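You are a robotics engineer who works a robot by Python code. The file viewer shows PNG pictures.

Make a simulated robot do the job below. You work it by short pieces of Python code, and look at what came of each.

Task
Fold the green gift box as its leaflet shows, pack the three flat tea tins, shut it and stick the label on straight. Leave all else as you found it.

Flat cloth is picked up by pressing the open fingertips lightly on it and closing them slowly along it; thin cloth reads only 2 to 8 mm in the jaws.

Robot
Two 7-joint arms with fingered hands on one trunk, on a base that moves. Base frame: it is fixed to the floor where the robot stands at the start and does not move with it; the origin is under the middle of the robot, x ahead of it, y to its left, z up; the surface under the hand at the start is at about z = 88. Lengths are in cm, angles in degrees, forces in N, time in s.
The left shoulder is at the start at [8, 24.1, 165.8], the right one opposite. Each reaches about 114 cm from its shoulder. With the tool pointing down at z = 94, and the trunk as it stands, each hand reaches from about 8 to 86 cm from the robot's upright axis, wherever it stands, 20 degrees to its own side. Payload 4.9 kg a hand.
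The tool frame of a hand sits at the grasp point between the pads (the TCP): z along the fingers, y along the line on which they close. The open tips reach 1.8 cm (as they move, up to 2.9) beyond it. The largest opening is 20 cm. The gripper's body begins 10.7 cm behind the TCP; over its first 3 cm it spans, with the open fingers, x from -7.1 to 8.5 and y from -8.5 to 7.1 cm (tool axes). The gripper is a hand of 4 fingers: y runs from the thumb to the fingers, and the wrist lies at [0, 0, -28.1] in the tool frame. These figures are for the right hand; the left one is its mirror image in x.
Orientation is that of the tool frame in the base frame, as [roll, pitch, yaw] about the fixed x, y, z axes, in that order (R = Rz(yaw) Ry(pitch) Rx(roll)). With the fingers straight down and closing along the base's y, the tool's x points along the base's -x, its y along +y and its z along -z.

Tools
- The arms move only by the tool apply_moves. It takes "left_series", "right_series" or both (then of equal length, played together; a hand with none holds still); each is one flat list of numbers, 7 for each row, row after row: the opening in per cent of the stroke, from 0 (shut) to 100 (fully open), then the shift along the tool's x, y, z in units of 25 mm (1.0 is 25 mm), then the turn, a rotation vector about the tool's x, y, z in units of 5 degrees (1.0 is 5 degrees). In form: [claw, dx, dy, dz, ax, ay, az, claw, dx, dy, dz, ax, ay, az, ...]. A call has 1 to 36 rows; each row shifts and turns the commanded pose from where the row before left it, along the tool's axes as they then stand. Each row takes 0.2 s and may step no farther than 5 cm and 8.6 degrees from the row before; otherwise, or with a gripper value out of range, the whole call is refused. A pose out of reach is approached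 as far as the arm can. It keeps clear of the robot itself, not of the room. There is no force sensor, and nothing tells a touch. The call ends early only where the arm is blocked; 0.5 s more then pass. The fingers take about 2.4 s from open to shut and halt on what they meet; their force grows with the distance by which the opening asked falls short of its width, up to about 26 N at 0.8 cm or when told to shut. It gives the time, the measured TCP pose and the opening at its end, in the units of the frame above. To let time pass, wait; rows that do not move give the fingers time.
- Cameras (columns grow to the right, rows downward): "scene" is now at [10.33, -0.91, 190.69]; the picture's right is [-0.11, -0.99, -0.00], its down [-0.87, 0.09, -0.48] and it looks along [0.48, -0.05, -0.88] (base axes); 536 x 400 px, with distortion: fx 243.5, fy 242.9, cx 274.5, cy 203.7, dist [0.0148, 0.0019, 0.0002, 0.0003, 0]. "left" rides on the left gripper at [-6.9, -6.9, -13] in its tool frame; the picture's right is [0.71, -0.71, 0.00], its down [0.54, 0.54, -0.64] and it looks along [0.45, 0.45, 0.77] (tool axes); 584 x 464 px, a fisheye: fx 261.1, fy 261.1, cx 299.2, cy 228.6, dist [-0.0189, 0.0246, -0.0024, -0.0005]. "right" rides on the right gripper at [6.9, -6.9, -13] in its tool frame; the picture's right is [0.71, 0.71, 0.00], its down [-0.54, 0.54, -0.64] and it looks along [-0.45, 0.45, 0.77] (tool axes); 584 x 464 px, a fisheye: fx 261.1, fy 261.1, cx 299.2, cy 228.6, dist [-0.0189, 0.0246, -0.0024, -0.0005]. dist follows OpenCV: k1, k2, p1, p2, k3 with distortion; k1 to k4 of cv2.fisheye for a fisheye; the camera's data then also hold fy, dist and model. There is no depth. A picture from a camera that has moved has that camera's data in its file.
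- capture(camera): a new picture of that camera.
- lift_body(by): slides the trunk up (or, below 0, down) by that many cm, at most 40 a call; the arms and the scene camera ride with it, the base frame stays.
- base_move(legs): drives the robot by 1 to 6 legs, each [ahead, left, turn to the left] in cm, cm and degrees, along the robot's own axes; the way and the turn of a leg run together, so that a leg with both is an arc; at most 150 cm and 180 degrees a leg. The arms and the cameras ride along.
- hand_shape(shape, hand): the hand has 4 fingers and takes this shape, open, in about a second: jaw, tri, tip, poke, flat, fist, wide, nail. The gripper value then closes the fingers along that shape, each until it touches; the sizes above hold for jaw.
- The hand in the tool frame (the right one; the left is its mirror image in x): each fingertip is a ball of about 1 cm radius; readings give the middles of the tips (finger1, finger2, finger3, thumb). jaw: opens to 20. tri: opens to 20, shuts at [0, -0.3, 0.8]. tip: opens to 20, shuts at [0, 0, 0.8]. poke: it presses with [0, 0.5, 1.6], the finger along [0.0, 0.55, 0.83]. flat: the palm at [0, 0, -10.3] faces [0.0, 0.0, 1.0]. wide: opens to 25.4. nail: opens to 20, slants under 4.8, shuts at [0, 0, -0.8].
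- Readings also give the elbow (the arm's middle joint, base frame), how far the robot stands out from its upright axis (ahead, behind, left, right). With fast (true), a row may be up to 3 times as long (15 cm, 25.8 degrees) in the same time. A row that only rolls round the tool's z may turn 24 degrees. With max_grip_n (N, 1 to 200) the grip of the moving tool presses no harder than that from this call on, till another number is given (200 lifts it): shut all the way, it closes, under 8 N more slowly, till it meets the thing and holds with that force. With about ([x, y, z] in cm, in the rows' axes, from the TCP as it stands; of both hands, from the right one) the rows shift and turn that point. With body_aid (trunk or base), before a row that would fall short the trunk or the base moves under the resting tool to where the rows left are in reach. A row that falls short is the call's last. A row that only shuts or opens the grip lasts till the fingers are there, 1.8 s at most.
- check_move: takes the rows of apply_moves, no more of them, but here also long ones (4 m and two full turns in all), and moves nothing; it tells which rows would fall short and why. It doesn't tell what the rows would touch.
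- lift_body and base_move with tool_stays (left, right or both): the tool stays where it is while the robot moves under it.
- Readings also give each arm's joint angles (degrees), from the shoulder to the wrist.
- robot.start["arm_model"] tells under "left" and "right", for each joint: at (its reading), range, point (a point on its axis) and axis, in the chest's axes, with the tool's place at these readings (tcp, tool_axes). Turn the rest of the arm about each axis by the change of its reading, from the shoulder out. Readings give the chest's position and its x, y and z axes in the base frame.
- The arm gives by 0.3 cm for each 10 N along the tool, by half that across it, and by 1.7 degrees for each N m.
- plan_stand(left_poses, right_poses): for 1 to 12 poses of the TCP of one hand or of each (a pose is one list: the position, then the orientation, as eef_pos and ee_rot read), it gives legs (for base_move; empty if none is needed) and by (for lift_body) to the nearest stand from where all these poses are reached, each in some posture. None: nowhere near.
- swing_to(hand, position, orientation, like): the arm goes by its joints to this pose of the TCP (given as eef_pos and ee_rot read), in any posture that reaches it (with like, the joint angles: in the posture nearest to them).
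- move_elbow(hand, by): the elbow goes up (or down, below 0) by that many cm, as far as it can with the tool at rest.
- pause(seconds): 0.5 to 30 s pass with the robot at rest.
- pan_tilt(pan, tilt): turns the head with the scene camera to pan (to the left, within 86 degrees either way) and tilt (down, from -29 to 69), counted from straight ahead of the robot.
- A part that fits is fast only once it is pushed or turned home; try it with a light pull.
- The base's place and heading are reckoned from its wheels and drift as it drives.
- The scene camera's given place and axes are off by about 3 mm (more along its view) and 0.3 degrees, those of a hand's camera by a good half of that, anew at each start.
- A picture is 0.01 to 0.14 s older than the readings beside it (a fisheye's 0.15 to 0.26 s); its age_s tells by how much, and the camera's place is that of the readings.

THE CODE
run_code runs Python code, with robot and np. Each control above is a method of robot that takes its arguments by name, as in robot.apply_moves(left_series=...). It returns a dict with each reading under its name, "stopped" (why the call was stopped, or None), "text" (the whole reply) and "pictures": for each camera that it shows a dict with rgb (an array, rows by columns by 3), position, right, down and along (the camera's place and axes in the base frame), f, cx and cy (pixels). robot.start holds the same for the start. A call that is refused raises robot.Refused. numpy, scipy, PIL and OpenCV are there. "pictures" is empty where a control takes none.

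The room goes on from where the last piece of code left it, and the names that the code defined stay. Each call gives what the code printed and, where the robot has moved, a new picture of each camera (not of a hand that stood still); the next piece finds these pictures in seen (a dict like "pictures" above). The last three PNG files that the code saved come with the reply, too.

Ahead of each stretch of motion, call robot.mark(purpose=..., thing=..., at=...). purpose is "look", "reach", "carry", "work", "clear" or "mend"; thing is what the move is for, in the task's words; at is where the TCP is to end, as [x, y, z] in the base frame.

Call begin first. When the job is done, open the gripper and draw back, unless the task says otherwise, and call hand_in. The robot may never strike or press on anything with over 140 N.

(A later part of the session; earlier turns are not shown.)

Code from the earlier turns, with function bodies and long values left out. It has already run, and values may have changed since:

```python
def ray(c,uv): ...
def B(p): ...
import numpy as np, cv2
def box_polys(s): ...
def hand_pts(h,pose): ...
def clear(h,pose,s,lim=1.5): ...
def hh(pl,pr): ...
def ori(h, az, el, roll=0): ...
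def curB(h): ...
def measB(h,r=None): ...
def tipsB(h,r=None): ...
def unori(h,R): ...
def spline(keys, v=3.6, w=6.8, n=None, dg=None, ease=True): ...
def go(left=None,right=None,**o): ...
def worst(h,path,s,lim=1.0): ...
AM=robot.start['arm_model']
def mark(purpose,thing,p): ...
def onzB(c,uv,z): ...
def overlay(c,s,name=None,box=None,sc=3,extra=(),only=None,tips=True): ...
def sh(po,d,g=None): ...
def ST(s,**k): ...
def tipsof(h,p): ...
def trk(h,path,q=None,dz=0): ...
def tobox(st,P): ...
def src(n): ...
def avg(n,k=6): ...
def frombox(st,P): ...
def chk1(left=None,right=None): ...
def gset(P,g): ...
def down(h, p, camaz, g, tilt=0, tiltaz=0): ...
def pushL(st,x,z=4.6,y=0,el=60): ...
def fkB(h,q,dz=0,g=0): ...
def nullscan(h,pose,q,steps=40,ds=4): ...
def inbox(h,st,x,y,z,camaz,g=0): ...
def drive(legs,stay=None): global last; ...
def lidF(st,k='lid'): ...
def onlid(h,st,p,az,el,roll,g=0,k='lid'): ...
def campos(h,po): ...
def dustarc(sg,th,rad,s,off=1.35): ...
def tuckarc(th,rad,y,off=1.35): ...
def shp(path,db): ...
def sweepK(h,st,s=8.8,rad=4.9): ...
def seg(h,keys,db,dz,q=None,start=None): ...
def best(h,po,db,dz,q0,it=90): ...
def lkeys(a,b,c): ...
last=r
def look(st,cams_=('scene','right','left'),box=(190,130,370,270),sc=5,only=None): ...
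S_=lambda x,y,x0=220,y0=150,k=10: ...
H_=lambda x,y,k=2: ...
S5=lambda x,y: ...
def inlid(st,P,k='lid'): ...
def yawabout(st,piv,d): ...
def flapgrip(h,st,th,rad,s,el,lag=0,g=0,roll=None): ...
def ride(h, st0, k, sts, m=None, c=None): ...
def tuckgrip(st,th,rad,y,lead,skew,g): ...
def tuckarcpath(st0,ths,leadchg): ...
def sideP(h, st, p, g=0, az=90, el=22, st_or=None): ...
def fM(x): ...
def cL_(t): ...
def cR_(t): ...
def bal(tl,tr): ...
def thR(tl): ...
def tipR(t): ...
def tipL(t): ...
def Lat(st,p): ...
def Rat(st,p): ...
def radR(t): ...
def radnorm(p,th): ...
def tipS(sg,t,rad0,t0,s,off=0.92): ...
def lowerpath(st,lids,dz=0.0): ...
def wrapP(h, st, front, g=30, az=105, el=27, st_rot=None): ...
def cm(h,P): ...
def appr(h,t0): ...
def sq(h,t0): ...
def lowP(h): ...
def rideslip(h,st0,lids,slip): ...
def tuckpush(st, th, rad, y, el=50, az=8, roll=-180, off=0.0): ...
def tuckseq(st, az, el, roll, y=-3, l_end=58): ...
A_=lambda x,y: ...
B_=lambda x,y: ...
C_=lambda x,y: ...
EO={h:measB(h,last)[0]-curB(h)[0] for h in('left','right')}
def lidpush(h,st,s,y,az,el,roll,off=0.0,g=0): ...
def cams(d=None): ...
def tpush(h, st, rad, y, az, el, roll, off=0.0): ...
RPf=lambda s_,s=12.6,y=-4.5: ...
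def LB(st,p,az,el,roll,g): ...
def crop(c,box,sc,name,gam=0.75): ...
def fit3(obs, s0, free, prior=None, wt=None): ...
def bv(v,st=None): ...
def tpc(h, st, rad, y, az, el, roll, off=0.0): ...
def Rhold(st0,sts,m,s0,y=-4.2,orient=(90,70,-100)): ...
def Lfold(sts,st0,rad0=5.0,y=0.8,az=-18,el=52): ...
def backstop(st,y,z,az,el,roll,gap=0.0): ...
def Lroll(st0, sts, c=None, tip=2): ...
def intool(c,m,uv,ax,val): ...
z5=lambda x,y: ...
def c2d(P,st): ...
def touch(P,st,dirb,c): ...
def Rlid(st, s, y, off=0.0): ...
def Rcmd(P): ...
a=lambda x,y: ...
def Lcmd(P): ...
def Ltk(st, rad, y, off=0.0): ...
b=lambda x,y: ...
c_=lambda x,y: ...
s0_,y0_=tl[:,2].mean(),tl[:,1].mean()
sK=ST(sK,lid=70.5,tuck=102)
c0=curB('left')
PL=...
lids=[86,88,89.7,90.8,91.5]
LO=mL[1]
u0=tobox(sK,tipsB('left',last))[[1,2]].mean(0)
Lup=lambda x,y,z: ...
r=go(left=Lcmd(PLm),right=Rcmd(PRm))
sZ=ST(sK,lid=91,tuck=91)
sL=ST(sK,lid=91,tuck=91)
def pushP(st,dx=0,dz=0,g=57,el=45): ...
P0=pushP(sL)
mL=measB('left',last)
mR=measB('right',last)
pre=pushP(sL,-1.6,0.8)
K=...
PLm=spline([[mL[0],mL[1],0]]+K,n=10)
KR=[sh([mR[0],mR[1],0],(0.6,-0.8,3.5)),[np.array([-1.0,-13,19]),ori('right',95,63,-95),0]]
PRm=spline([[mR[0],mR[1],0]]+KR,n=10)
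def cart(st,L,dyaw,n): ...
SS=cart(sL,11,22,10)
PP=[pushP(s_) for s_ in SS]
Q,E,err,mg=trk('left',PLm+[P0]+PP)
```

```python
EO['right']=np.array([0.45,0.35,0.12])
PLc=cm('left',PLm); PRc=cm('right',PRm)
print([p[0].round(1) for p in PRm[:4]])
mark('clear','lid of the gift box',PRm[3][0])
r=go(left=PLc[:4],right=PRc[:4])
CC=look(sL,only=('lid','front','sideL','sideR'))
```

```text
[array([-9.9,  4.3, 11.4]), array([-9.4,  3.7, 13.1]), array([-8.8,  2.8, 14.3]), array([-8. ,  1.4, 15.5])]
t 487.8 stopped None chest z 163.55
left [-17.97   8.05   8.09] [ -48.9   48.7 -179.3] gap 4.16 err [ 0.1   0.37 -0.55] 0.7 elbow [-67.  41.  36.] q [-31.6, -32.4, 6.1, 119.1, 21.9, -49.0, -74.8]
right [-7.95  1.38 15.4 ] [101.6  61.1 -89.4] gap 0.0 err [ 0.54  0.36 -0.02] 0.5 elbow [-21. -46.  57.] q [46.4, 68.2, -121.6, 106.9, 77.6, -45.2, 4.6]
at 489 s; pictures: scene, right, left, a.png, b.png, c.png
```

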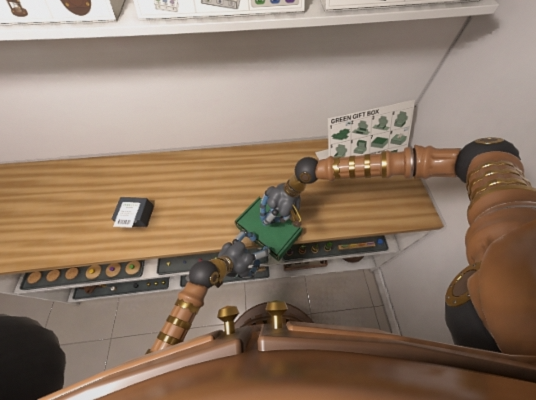

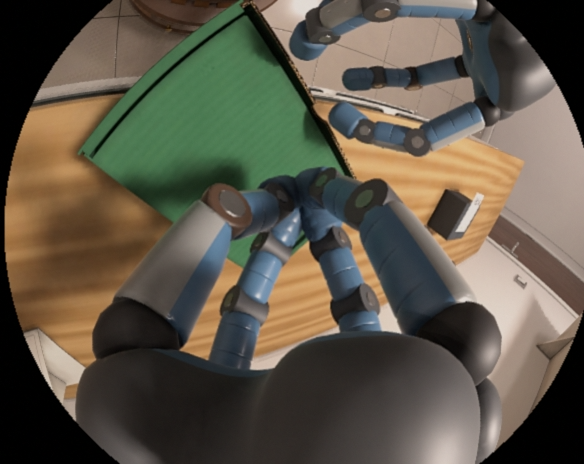

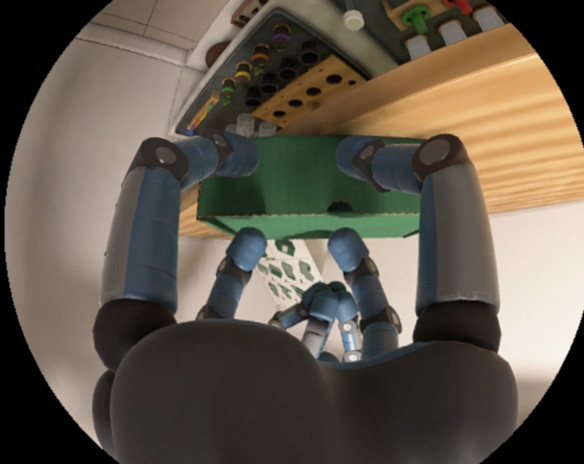

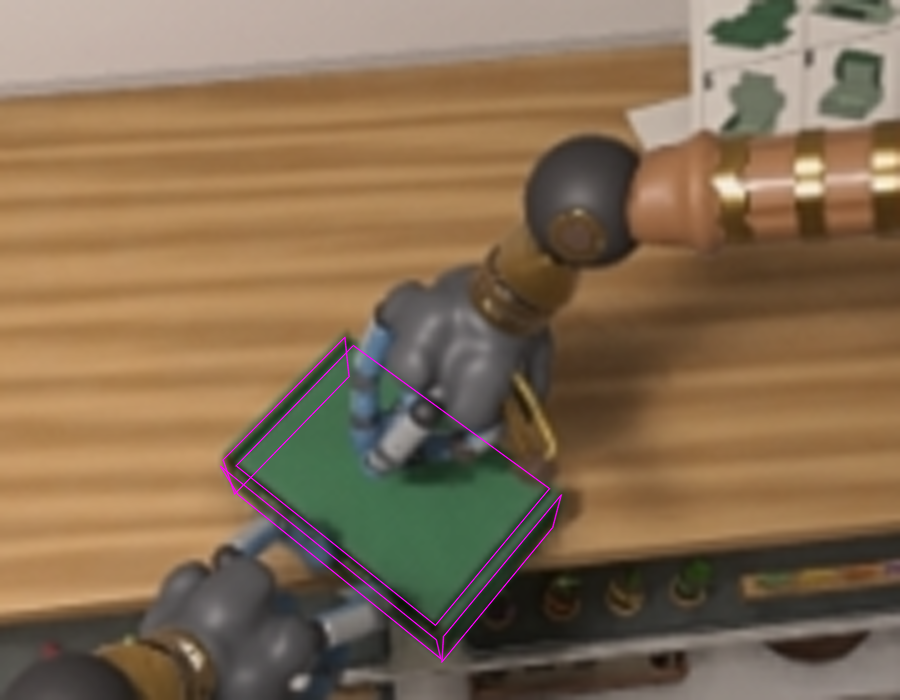

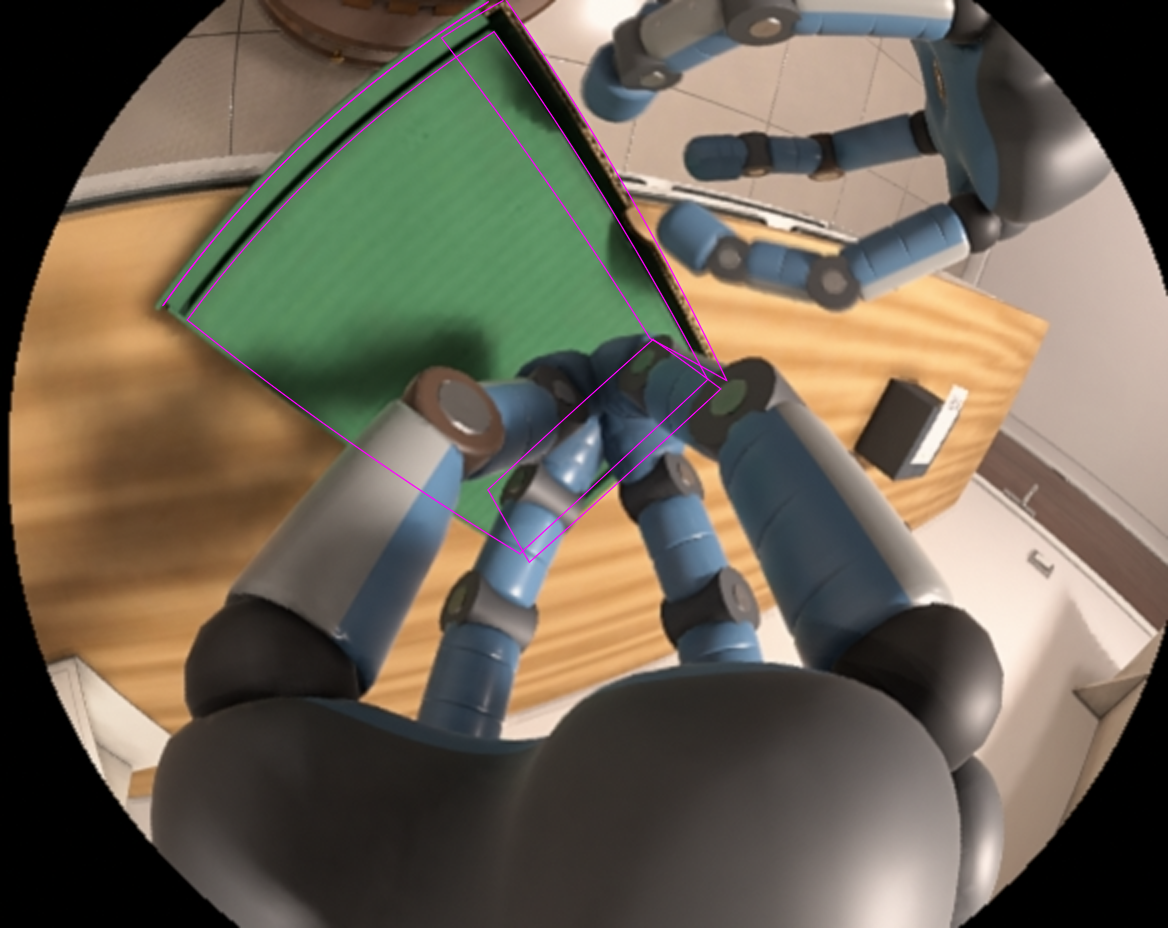

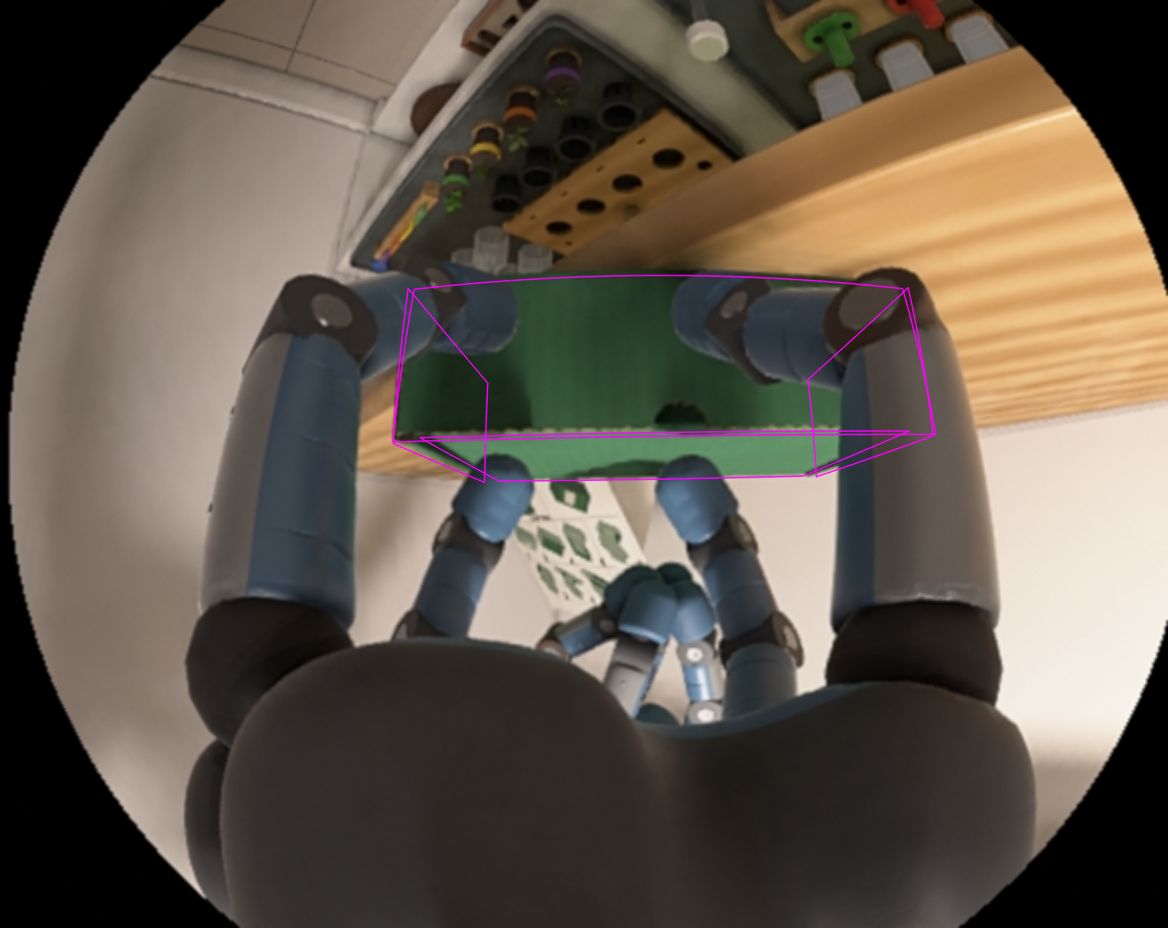

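```python
mR=measB('right',last)
PL=PLm[4:]+[sh(P0,bv([-0.5,0,0.2],sL))]+[pushP(ST(sL,x=sL['x']+0.25,y=sL['y']-0.25,yaw=sL['yaw']+1))]+PP
PRm2=spline([[mR[0],mR[1],0],[np.array([-4.5,-4.5,18]),ori('right',98,62,-92),0],[np.array([0.5,-15,19]),ori('right',95,63,-95),0]],n=9)
PRm2+= [PRm2[-1]]*(len(PL)-len(PRm2))
print(min(hh(p,q_) for p,q_ in zip(PL,PRm2)),chk1(left=cm('left',PL),right=cm('right',PRm2)))
mark('carry','gift box',PL[-1][0])
r=go(left=cm('left',PL),right=cm('right',PRm2))
sM=SS[-1]
CC=look(sM,only=('lid','front','sideL','sideR'))
```

```text
7.2 every row is in reach
t 495.1 stopped None chest z 163.74
left [-3.12 -1.19  7.36] [ -24.5   44.8 -179.3] gap 11.34 err [ 0.2   0.31 -0.43] 0.5 elbow [-56.  30.  31.] q [-16.8, -12.9, -15.5, 102.6, -11.9, -45.4, -33.6]
right [  0.34 -14.91  18.95] [ 95.6  63.  -94.3] gap 0.0 err [0.29 0.44 0.07] 0.3 elbow [-26. -54.  62.] q [57.9, 74.5, -117.9, 100.5, 92.7, -49.9, -18.1]
at 497 s; pictures: scene, right, left, a.png, b.png, c.png
```

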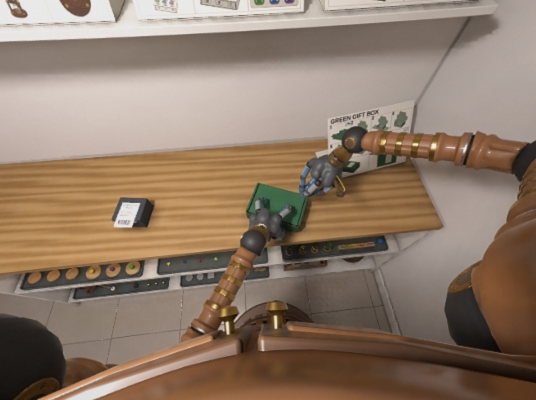

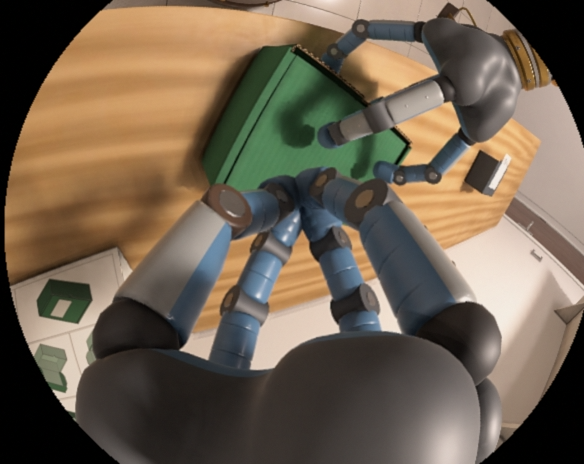

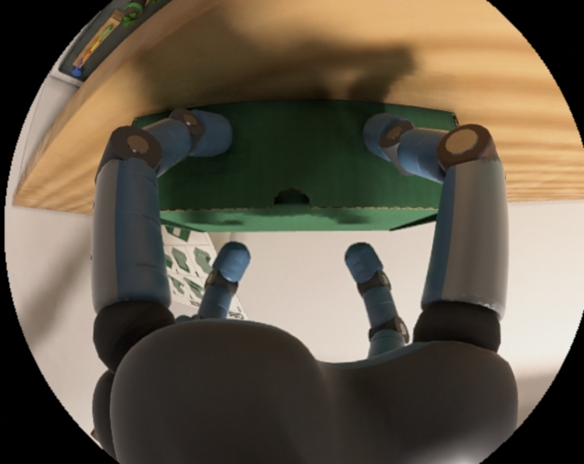

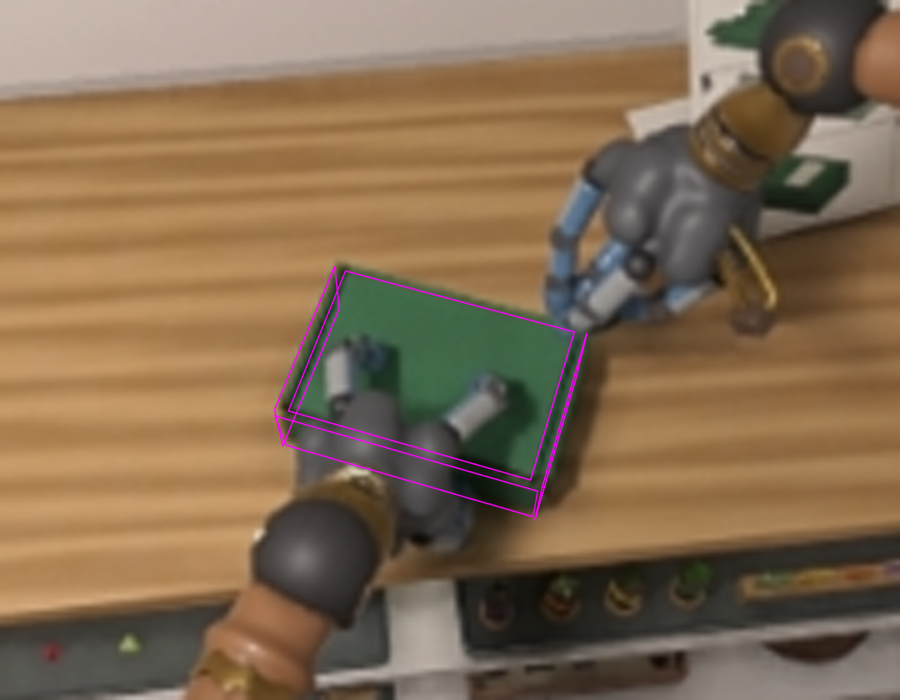

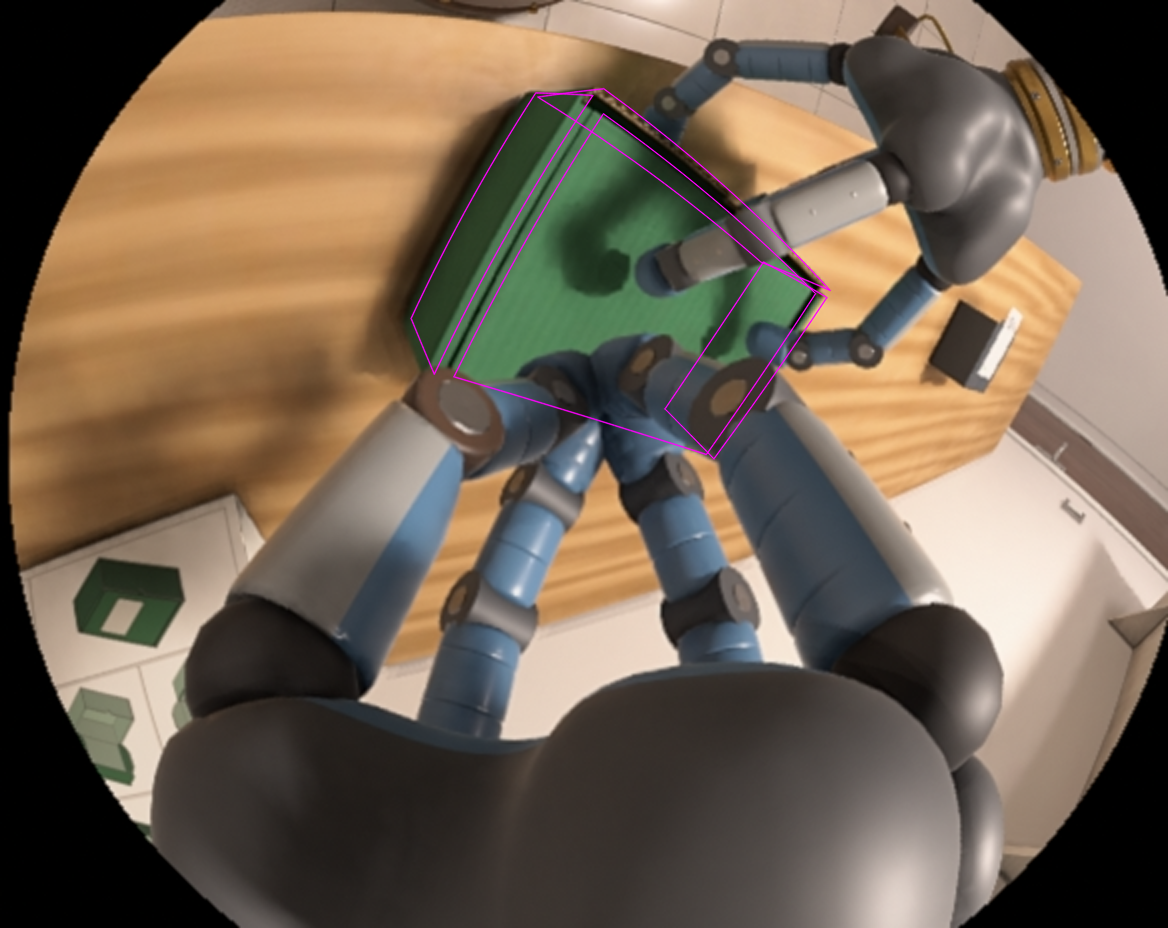

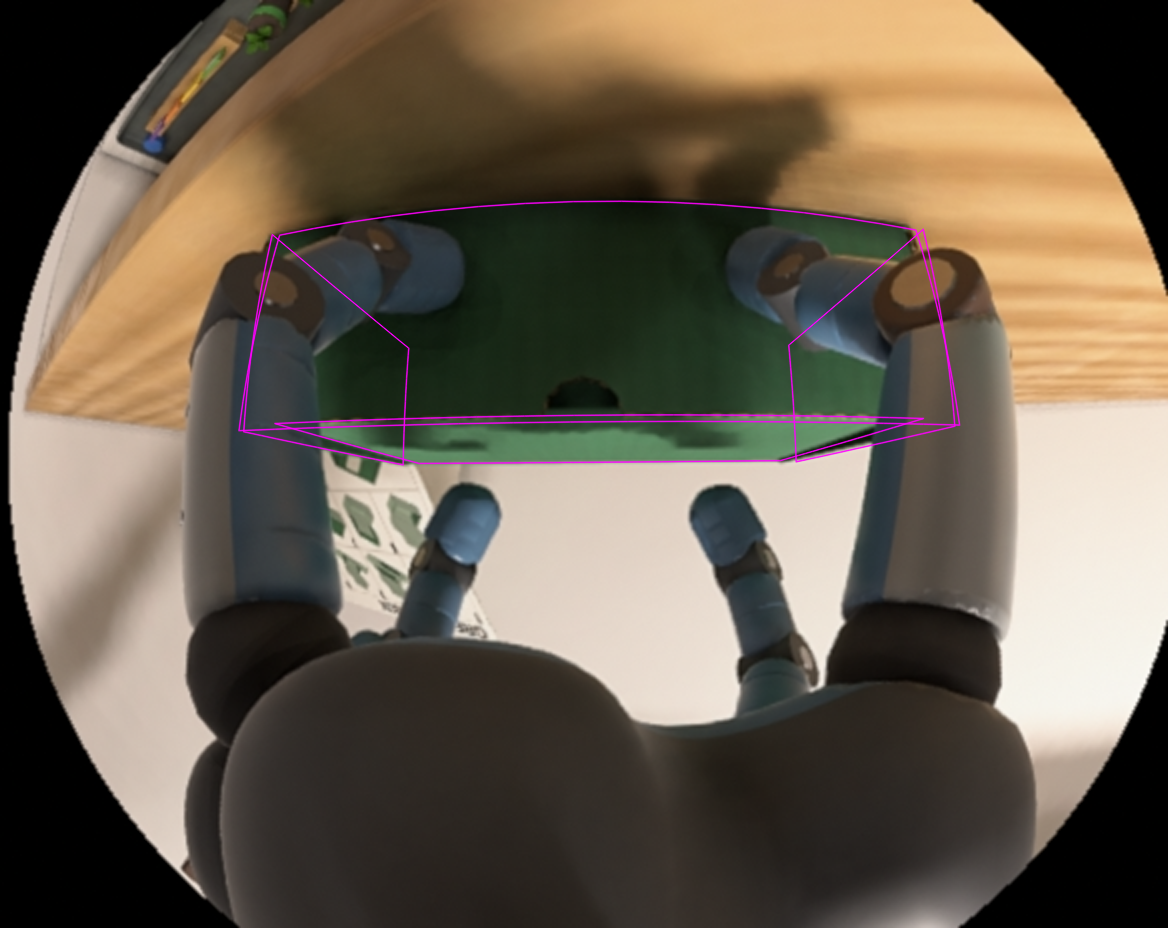

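```python
cs=avg('scene',8); cr=avg('right',6)
crop(cs,(100,185,165,240),15,'a.png',0.9)
crop(cr,(450,135,530,210),12,'b.png',0.9)
crop(cr,(0,240,140,410),6,'c.png',0.8)
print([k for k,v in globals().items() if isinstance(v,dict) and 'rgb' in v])
```

```text
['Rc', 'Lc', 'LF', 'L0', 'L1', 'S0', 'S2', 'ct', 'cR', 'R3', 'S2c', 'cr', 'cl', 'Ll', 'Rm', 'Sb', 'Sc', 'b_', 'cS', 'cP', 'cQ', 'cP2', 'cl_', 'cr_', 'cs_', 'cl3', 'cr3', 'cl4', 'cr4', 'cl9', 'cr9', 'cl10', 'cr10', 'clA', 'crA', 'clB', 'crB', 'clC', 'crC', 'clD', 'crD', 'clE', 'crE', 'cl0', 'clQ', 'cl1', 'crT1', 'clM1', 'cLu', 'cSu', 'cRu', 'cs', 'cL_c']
at 500 s; pictures: a.png, b.png, c.png
```

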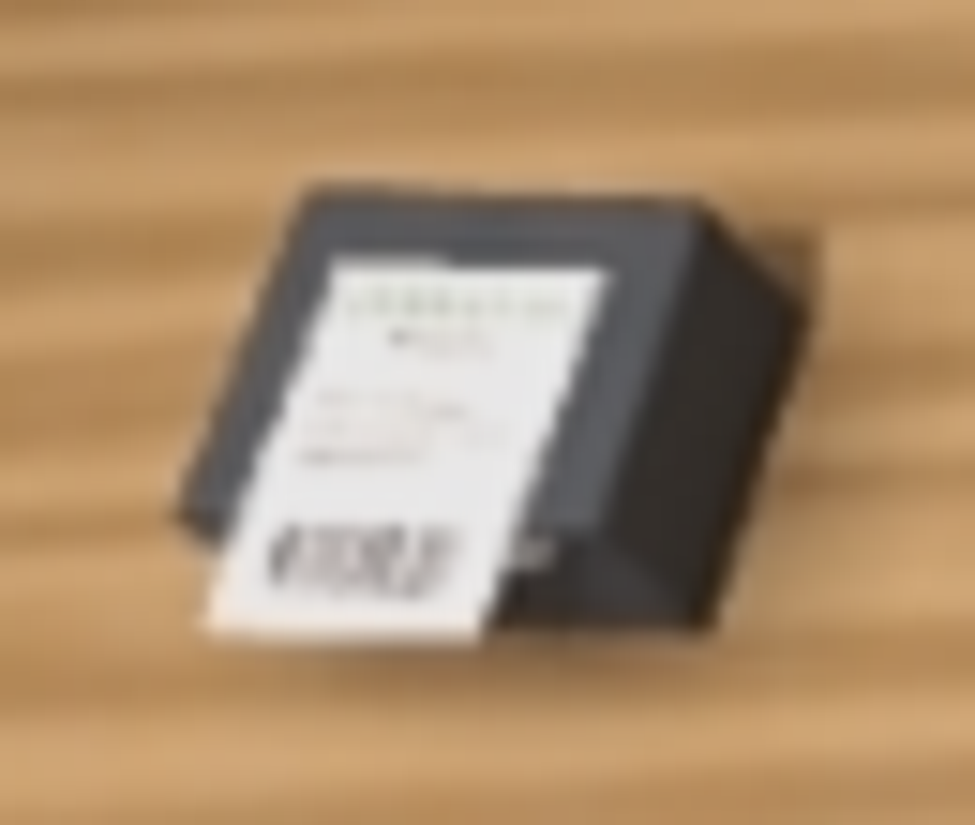

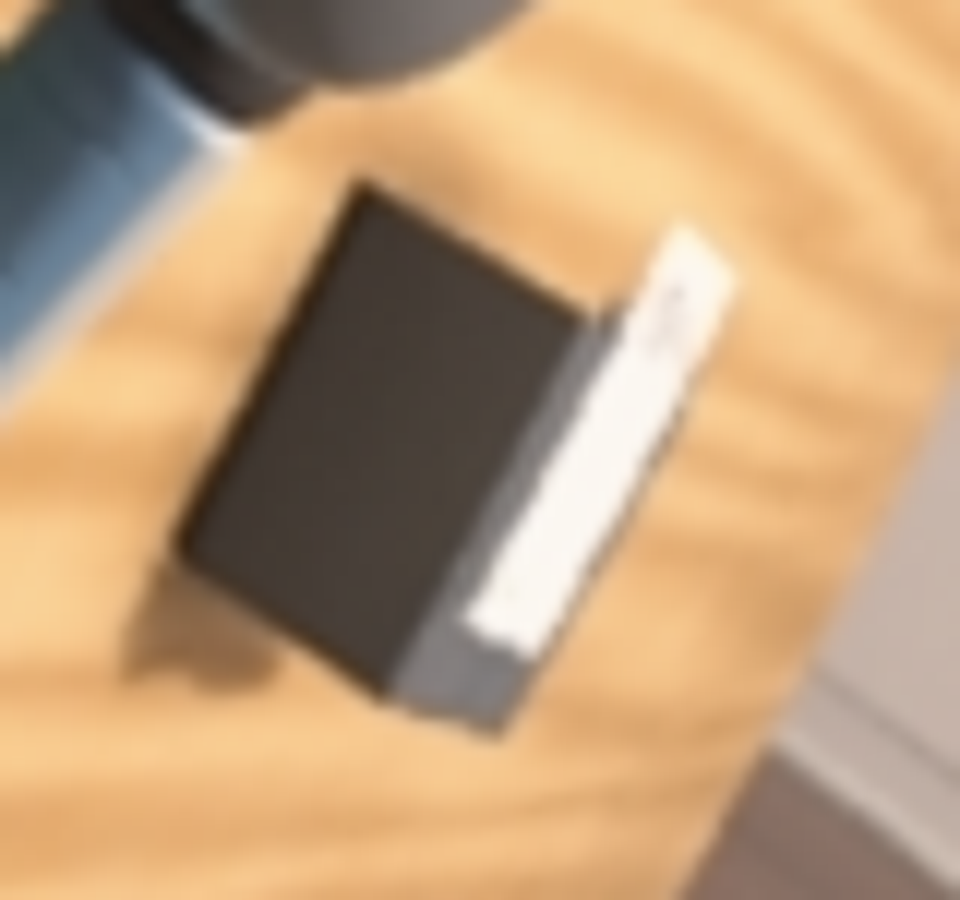

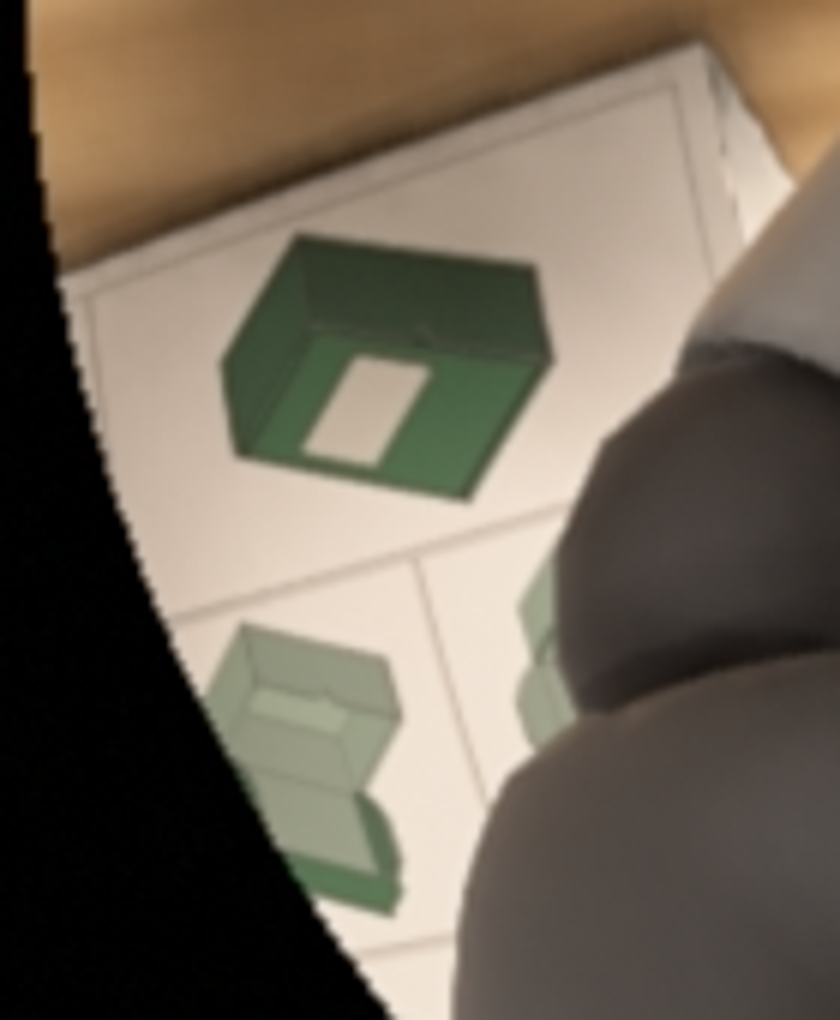

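```python
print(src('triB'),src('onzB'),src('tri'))
a=lambda x,y:S_(x,y,100,185,15); b=lambda x,y:S_(x,y,450,135,12)
pts={'BL':((335,260),(533,657)),'BR':((610,272),(465,620)),'FR':((482,640),(680,222)),'FL':((205,632),(738,280)),'tFR':((600,530),(588,318)),'tBR':((700,200),(385,700)),'tBL':((305,185),(500,738)),'bFR':((718,632),(360,177)),'bBR':((810,318),(177,553))}
def tri2(obs):
    A=np.zeros((3,3)); y=np.zeros(3); rs=[]
    for c,uv in obs:
        d=ray(c,uv)[0]; Pm=np.eye(3)-np.outer(d,d); A+=Pm; y+=Pm@c['position']; rs.append((Pm,c['position']))
    p=np.linalg.solve(A,y); return B(p),max(np.linalg.norm(Pm@(p-o)) for Pm,o in rs)
for k,(u,v) in pts.items():
    p,e=tri2([(cs,a(*u)),(cr,b(*v))]); print(k,p.round(2),round(e,2),np.ravel(onzB(cs,a(*u),7.7 if k[0] in 'BF' else 7.4 if k[0]=='t' else 0)).round(2))
```

```text
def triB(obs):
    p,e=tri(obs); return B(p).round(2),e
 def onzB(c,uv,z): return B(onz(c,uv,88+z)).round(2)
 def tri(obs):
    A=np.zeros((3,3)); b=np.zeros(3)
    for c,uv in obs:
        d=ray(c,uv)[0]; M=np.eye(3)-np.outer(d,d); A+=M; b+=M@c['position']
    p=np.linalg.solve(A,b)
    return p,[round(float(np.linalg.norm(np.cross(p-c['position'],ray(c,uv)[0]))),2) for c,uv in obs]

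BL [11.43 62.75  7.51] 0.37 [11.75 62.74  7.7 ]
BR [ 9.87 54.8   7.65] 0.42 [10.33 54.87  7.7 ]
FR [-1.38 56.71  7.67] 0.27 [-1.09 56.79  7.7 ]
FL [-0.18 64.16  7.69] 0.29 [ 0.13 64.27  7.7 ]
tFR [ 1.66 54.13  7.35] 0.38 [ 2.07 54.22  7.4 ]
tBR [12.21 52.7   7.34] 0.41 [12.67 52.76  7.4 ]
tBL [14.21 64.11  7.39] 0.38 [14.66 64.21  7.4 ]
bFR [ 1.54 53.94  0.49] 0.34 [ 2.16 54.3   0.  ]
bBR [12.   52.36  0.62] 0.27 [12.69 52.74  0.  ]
at 500 s; pictures: none, as the robot has not moved
```

```python
LAZ=-9.3; LF_=np.array([-0.55,60.5,7.65]); ldir=np.array([np.cos(np.radians(LAZ)),np.sin(np.radians(LAZ)),0])
def Lgrip(d,g,el=2,roll=0,dz=0):
    R=ori('left',LAZ,el,roll); return [LF_+ldir*d+[0,0,dz]-R@[0,0,0.8],R,g]
def Lplace(st,el=17,roll=0,dz=0):
    R=ori('left',st['yaw'],el,roll); far=frombox(st,[[5.8,-1.9,7.45+dz]])[0]; return [far-R@[0,0,0.8+10.3],R,0]
mL=measB('left',last)
for rolls in [(150,90,30,0),(-150,-90,-30,0),(165,130,100,90),(-165,-130,-100,-90)]:
    rf=rolls[-1]
    K=[sh([mL[0],mL[1],57],bv([-5.5,0,2.5],sM)),[np.array([-12,12,16.]),ori('left',-22,35,rolls[0]),35],[np.array([-11,32,17.]),ori('left',-16,22,rolls[1]),22],[np.array([-10,52,12.]),ori('left',-11,9,rolls[2]),22],Lgrip(-5,22,2,rf),Lgrip(1.3,22,2,rf)]
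    P=spline([[mL[0],mL[1],57]]+K)
    Q,E,err,mg=trk('left',P); print(rolls,len(P),Q[-1].round(0),E[-1].round(0),round(err,2),round(mg))
    P2=spline([P[-1],Lgrip(-3,0,4,rf,5),[np.array([-9,30,17.]),ori('left',-17,12,rf),0],Lplace(sM,17,rf,3),Lplace(sM,17,rf)])
    Q2,E2,err,mg=trk('left',P2,Q[-1]); print('    place',Q2[-1].round(0),E2[-1].round(0),round(err,2),round(mg),P2[-1][0].round(1))
```

```text
(150, 90, 30, 0) 35 [-95. -54.  30.  58.  70.  63. 136.] [-44.  63.  47.] 0.0 3
    place [-79. -18.  24.  94. 110.  29.  41.] [-50.  40.  32.] 0.08 0 [-2.8 -3.4 10.7]
(-150, -90, -30, 0) 33 [ -60.  -15.   93.   58.  -52.   55. -171.] [-52.  42.  33.] 0.0 1
    place [ -53.  -16.    8.   94.  -72.  -21. -145.] [-55.  36.  32.] 0.0 1 [-2.8 -3.4 10.7]
(165, 130, 100, 90) 24 [-89. -51.  37.  58.  57.  57.  50.] [-48.  62.  45.] 0.0 7
    place [ 19. -23. -37.  94.  47.  -5. -17.] [-63.  23.  33.] 0.0 4 [-2.8 -3.4 10.7]
(-165, -130, -100, -90) 24 [-64. -28.  73.  58. -20.  48. -95.] [-55.  49.  36.] 0.0 17
    place [  1. -19. -28.  94. -53.  -5. -90.] [-61.  27.  32.] 0.0 23 [-2.8 -3.4 10.7]
at 500 s; pictures: none, as the robot has not moved
```

```python
EO['left']=mL[0]-curB('left')[0]
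K=[sh([mL[0],mL[1],57],bv([-5.0,0,2.6],sM),50),[np.array([-11.5,11,14.5]),ori('left',-22,36,-165),32],[np.array([-11.5,32,15.]),ori('left',-16,22,-130),22],[np.array([-9.5,53,10.5]),ori('left',-11,8,-100),22],Lgrip(-4.5,22,2,-90)]
P=spline([[mL[0],mL[1],57]]+K,v=4.0)
print(len(P),chk1(left=cm('left',P)))
w=worst('left',P,sM,3); print(w)
for p in P: print(p[0].round(1),unori('left',p[1]),round(p[2]),round(float((hand_pts('left',p)[0][:,2]-hand_pts('left',p)[1]).min()),1))
PL2=[P[4],P[9],P[14],P[-1],Lgrip(1.3,22,2,-90),Lgrip(-3,0,4,-90,5),[np.array([-9,30,17.]),ori('left',-17,12,-90),0],Lplace(sM,17,-90,3),Lplace(sM,17,-90)]
print(chk1(left=PL2))
```

```text
20 every row is in reach
{'front': (1.88, 55, 0), 'lid': (2.89, 27, 0), 'tuck': (2.64, 55, 0), 'table': (1.93, 33, 19)}
[-5.4 -0.5  8.5] [ -24.5   44.8 -179.3] 54 3.7
[-7.4  0.7  9.8] [ -24.5   44.8 -179.3] 51 5.1
[-8.9  2.6 11.2] [ -24.1   44.  -178. ] 46 6.7
[-10.3   5.4  12.8] [ -23.2   41.4 -173.7] 40 8.4
[-11.3   8.9  14.1] [ -22.3   37.9 -168.2] 34 9.7
[-11.5  12.4  14.6] [ -21.8   34.9 -163.1] 31 10.1
[-11.5  16.1  14.7] [ -20.9   32.3 -157.1] 28 10.1
[-11.5  20.1  14.8] [ -19.6   29.6 -150.1] 26 10.0
[-11.5  24.2  14.9] [ -18.2   26.9 -142.8] 24 10.0
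[-11.5  28.4  15. ] [ -17.    24.2 -135.6] 22 9.7
[-11.5  32.5  15. ] [ -15.9   21.7 -129.3] 22 9.5
[-11.4  36.5  14.7] [ -14.9   19.3 -123.4] 22 8.9
[-11.1  40.4  14. ] [ -13.9   16.7 -117.5] 22 8.1
[-10.8  44.2  13. ] [ -12.9   14.1 -112. ] 22 7.1
[-10.3  47.8  12. ] [ -12.1   11.6 -106.9] 22 6.0
[-9.8 51.2 11. ] [ -11.4    9.3 -102.3] 22 5.1
[-9.2 54.2 10.2] [-10.8   7.2 -98.5] 22 4.2
[-8.2 56.9  9.3] [-10.2   5.3 -95.2] 22 3.1
[-7.  59.3  8.5] [ -9.7   3.5 -92.4] 22 1.9
[-5.8 61.4  7.7] [ -9.3   2.  -90. ] 22 0.7
every row is in reach
at 502 s; pictures: scene
```

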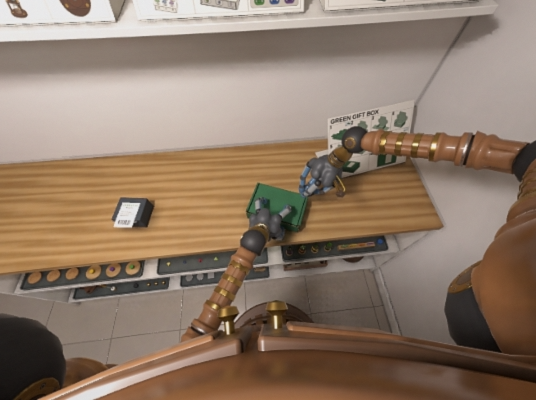

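```python
K[-2]=[np.array([-10,53,11.]),ori('left',-11,11,-100),22]; K[-1]=Lgrip(-4.0,22,6,-90)
P=spline([[mL[0],mL[1],57]]+K,v=4.0)
print(worst('left',P+[Lgrip(1.3,22,6,-90)],sM,3),chk1(left=cm('left',P)))
mark('reach','label',Lgrip(1.3,22,6,-90)[0])
r=go(left=cm('left',P))
print(tipsB('left',r).round(2))
cl=avg('left',4); cs=avg('scene',6); cr=avg('right',4)
LAB=np.array([[-1.2,56.75,7.65],[10.1,54.85,7.65],[11.6,62.75,7.65],[0,64.2,7.65]])
BLK=[np.array([[2,54.2,z],[12.5,52.7,z],[14.45,64.15,z],[3.9,65.7,z],[2,54.2,z]]) for z in (0,7.4)]
u8=lambda c:dict(c,rgb=c['rgb'].astype(np.uint8))
overlay(u8(cl),None,'a.png',sc=2,extra=[np.r_[LAB,LAB[:1]]]+BLK)
overlay(u8(cs),sM,'b.png',box=(230,165,330,245),sc=10,only=('lid','front','sideL','sideR'))
overlay(u8(cr),sM,'c.png',box=(180,20,440,240),sc=4,only=('lid','front','sideL','sideR'))
crBox,csBox=cr,cs
```

```text
{'front': (1.89, 55, 0), 'lid': (2.89, 27, 0), 'tuck': (2.65, 55, 0), 'table': (2.19, 59, 20)} every row is in reach
t 508.6 stopped None chest z 163.62
left [-5.31 61.27  7.92] [ -9.8   5.5 -90. ] gap 4.44 err [ 0.17  0.3  -0.25] 0.8 elbow [-61.  49.  36.] q [-51.2, -31.8, 62.9, 66.1, -24.2, 45.4, -89.9]
right [  0.37 -14.9   19.  ] [ 95.6  63.2 -94.4] gap 0.0 err [0.32 0.45 0.12] 0.3 elbow [-26. -54.  62.] q [58.0, 74.6, -117.8, 100.6, 92.8, -49.9, -18.1]
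[[-4.26 63.43  5.53]
 [-5.09 59.04  5.57]
 [-4.78 58.85 10.14]
 [-3.94 63.31 10.08]]
at 510 s; pictures: scene, left, a.png, b.png, c.png
```

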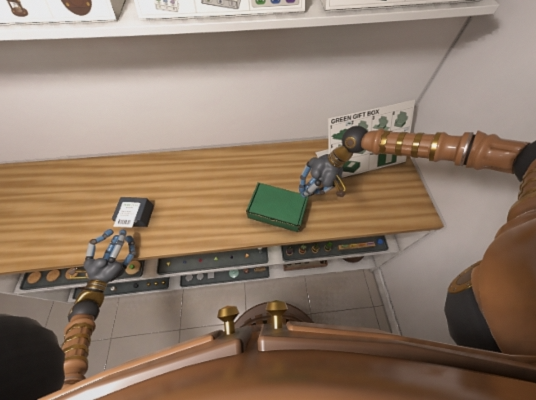

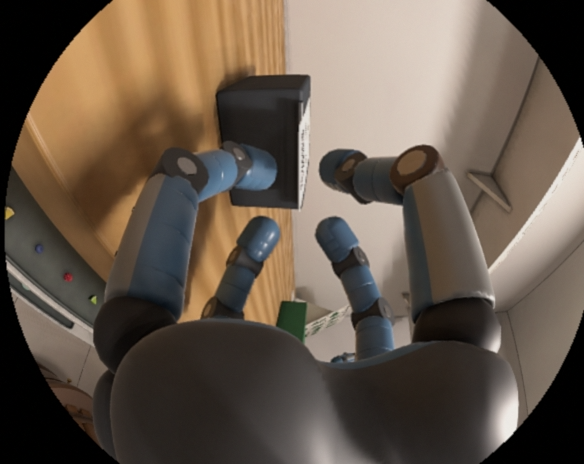

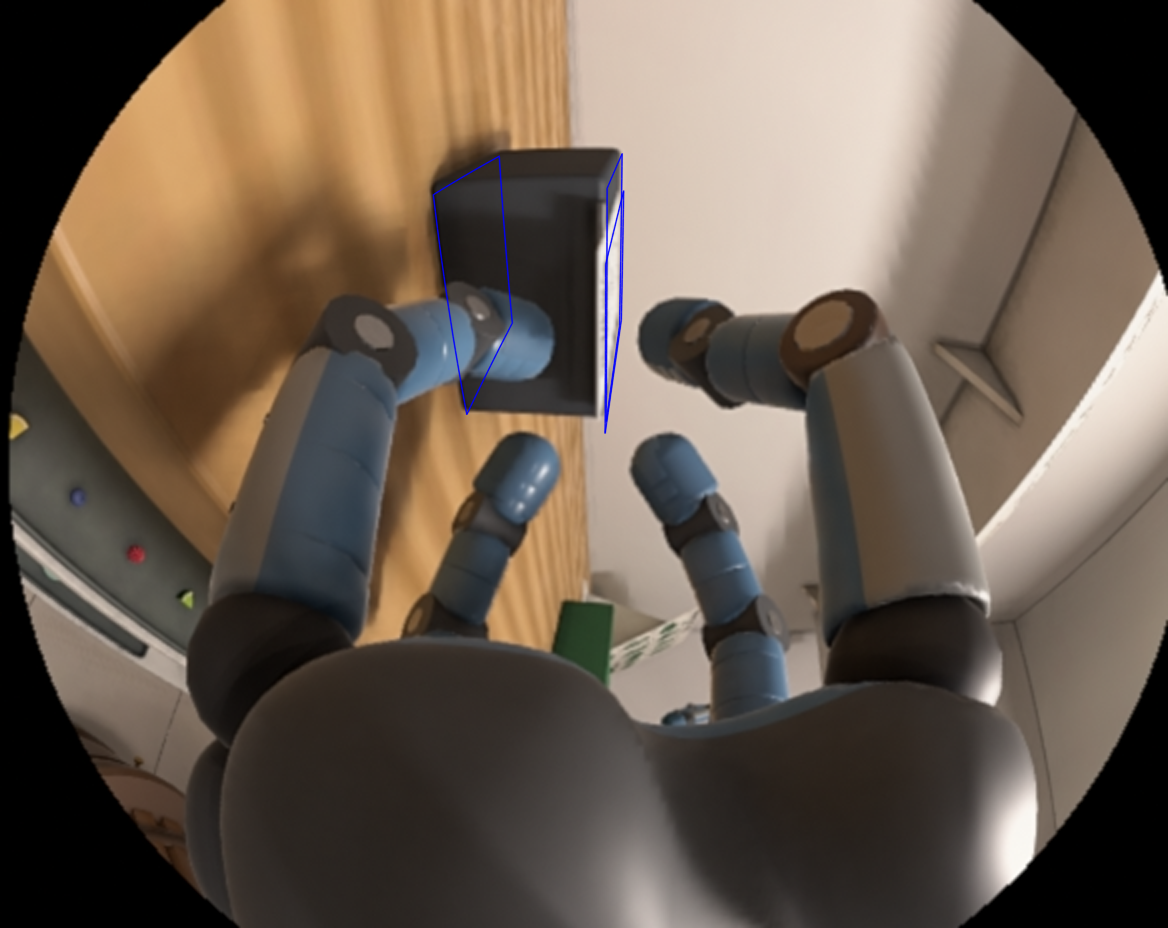

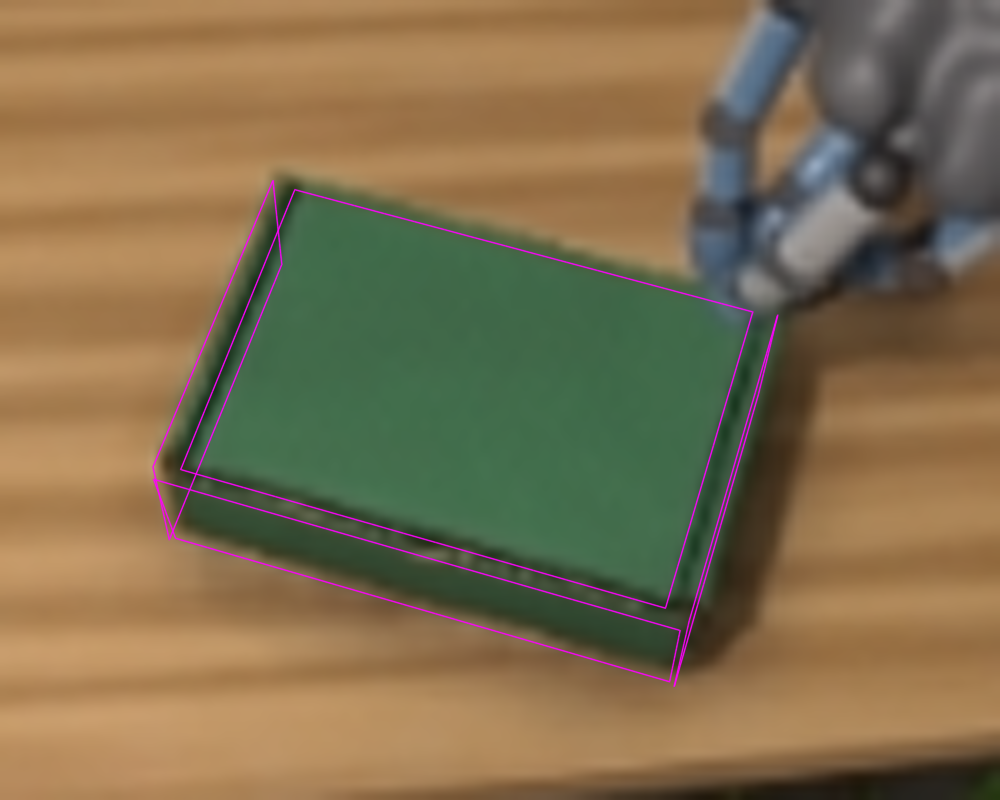

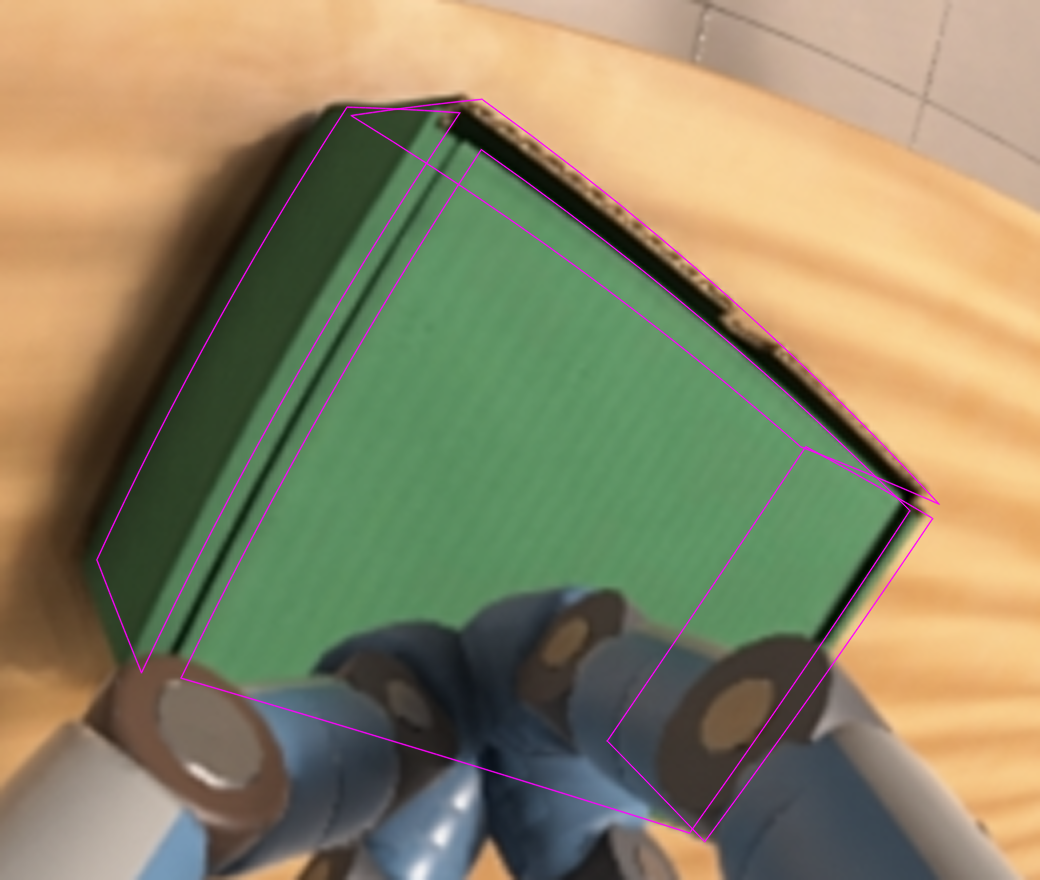

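```python
crop(cl,(255,65,345,225),7,'a.png',0.8)
crop(cs,(90,185,165,255),13,'b.png',0.9)
```

```text
at 510 s; pictures: a.png, b.png
```

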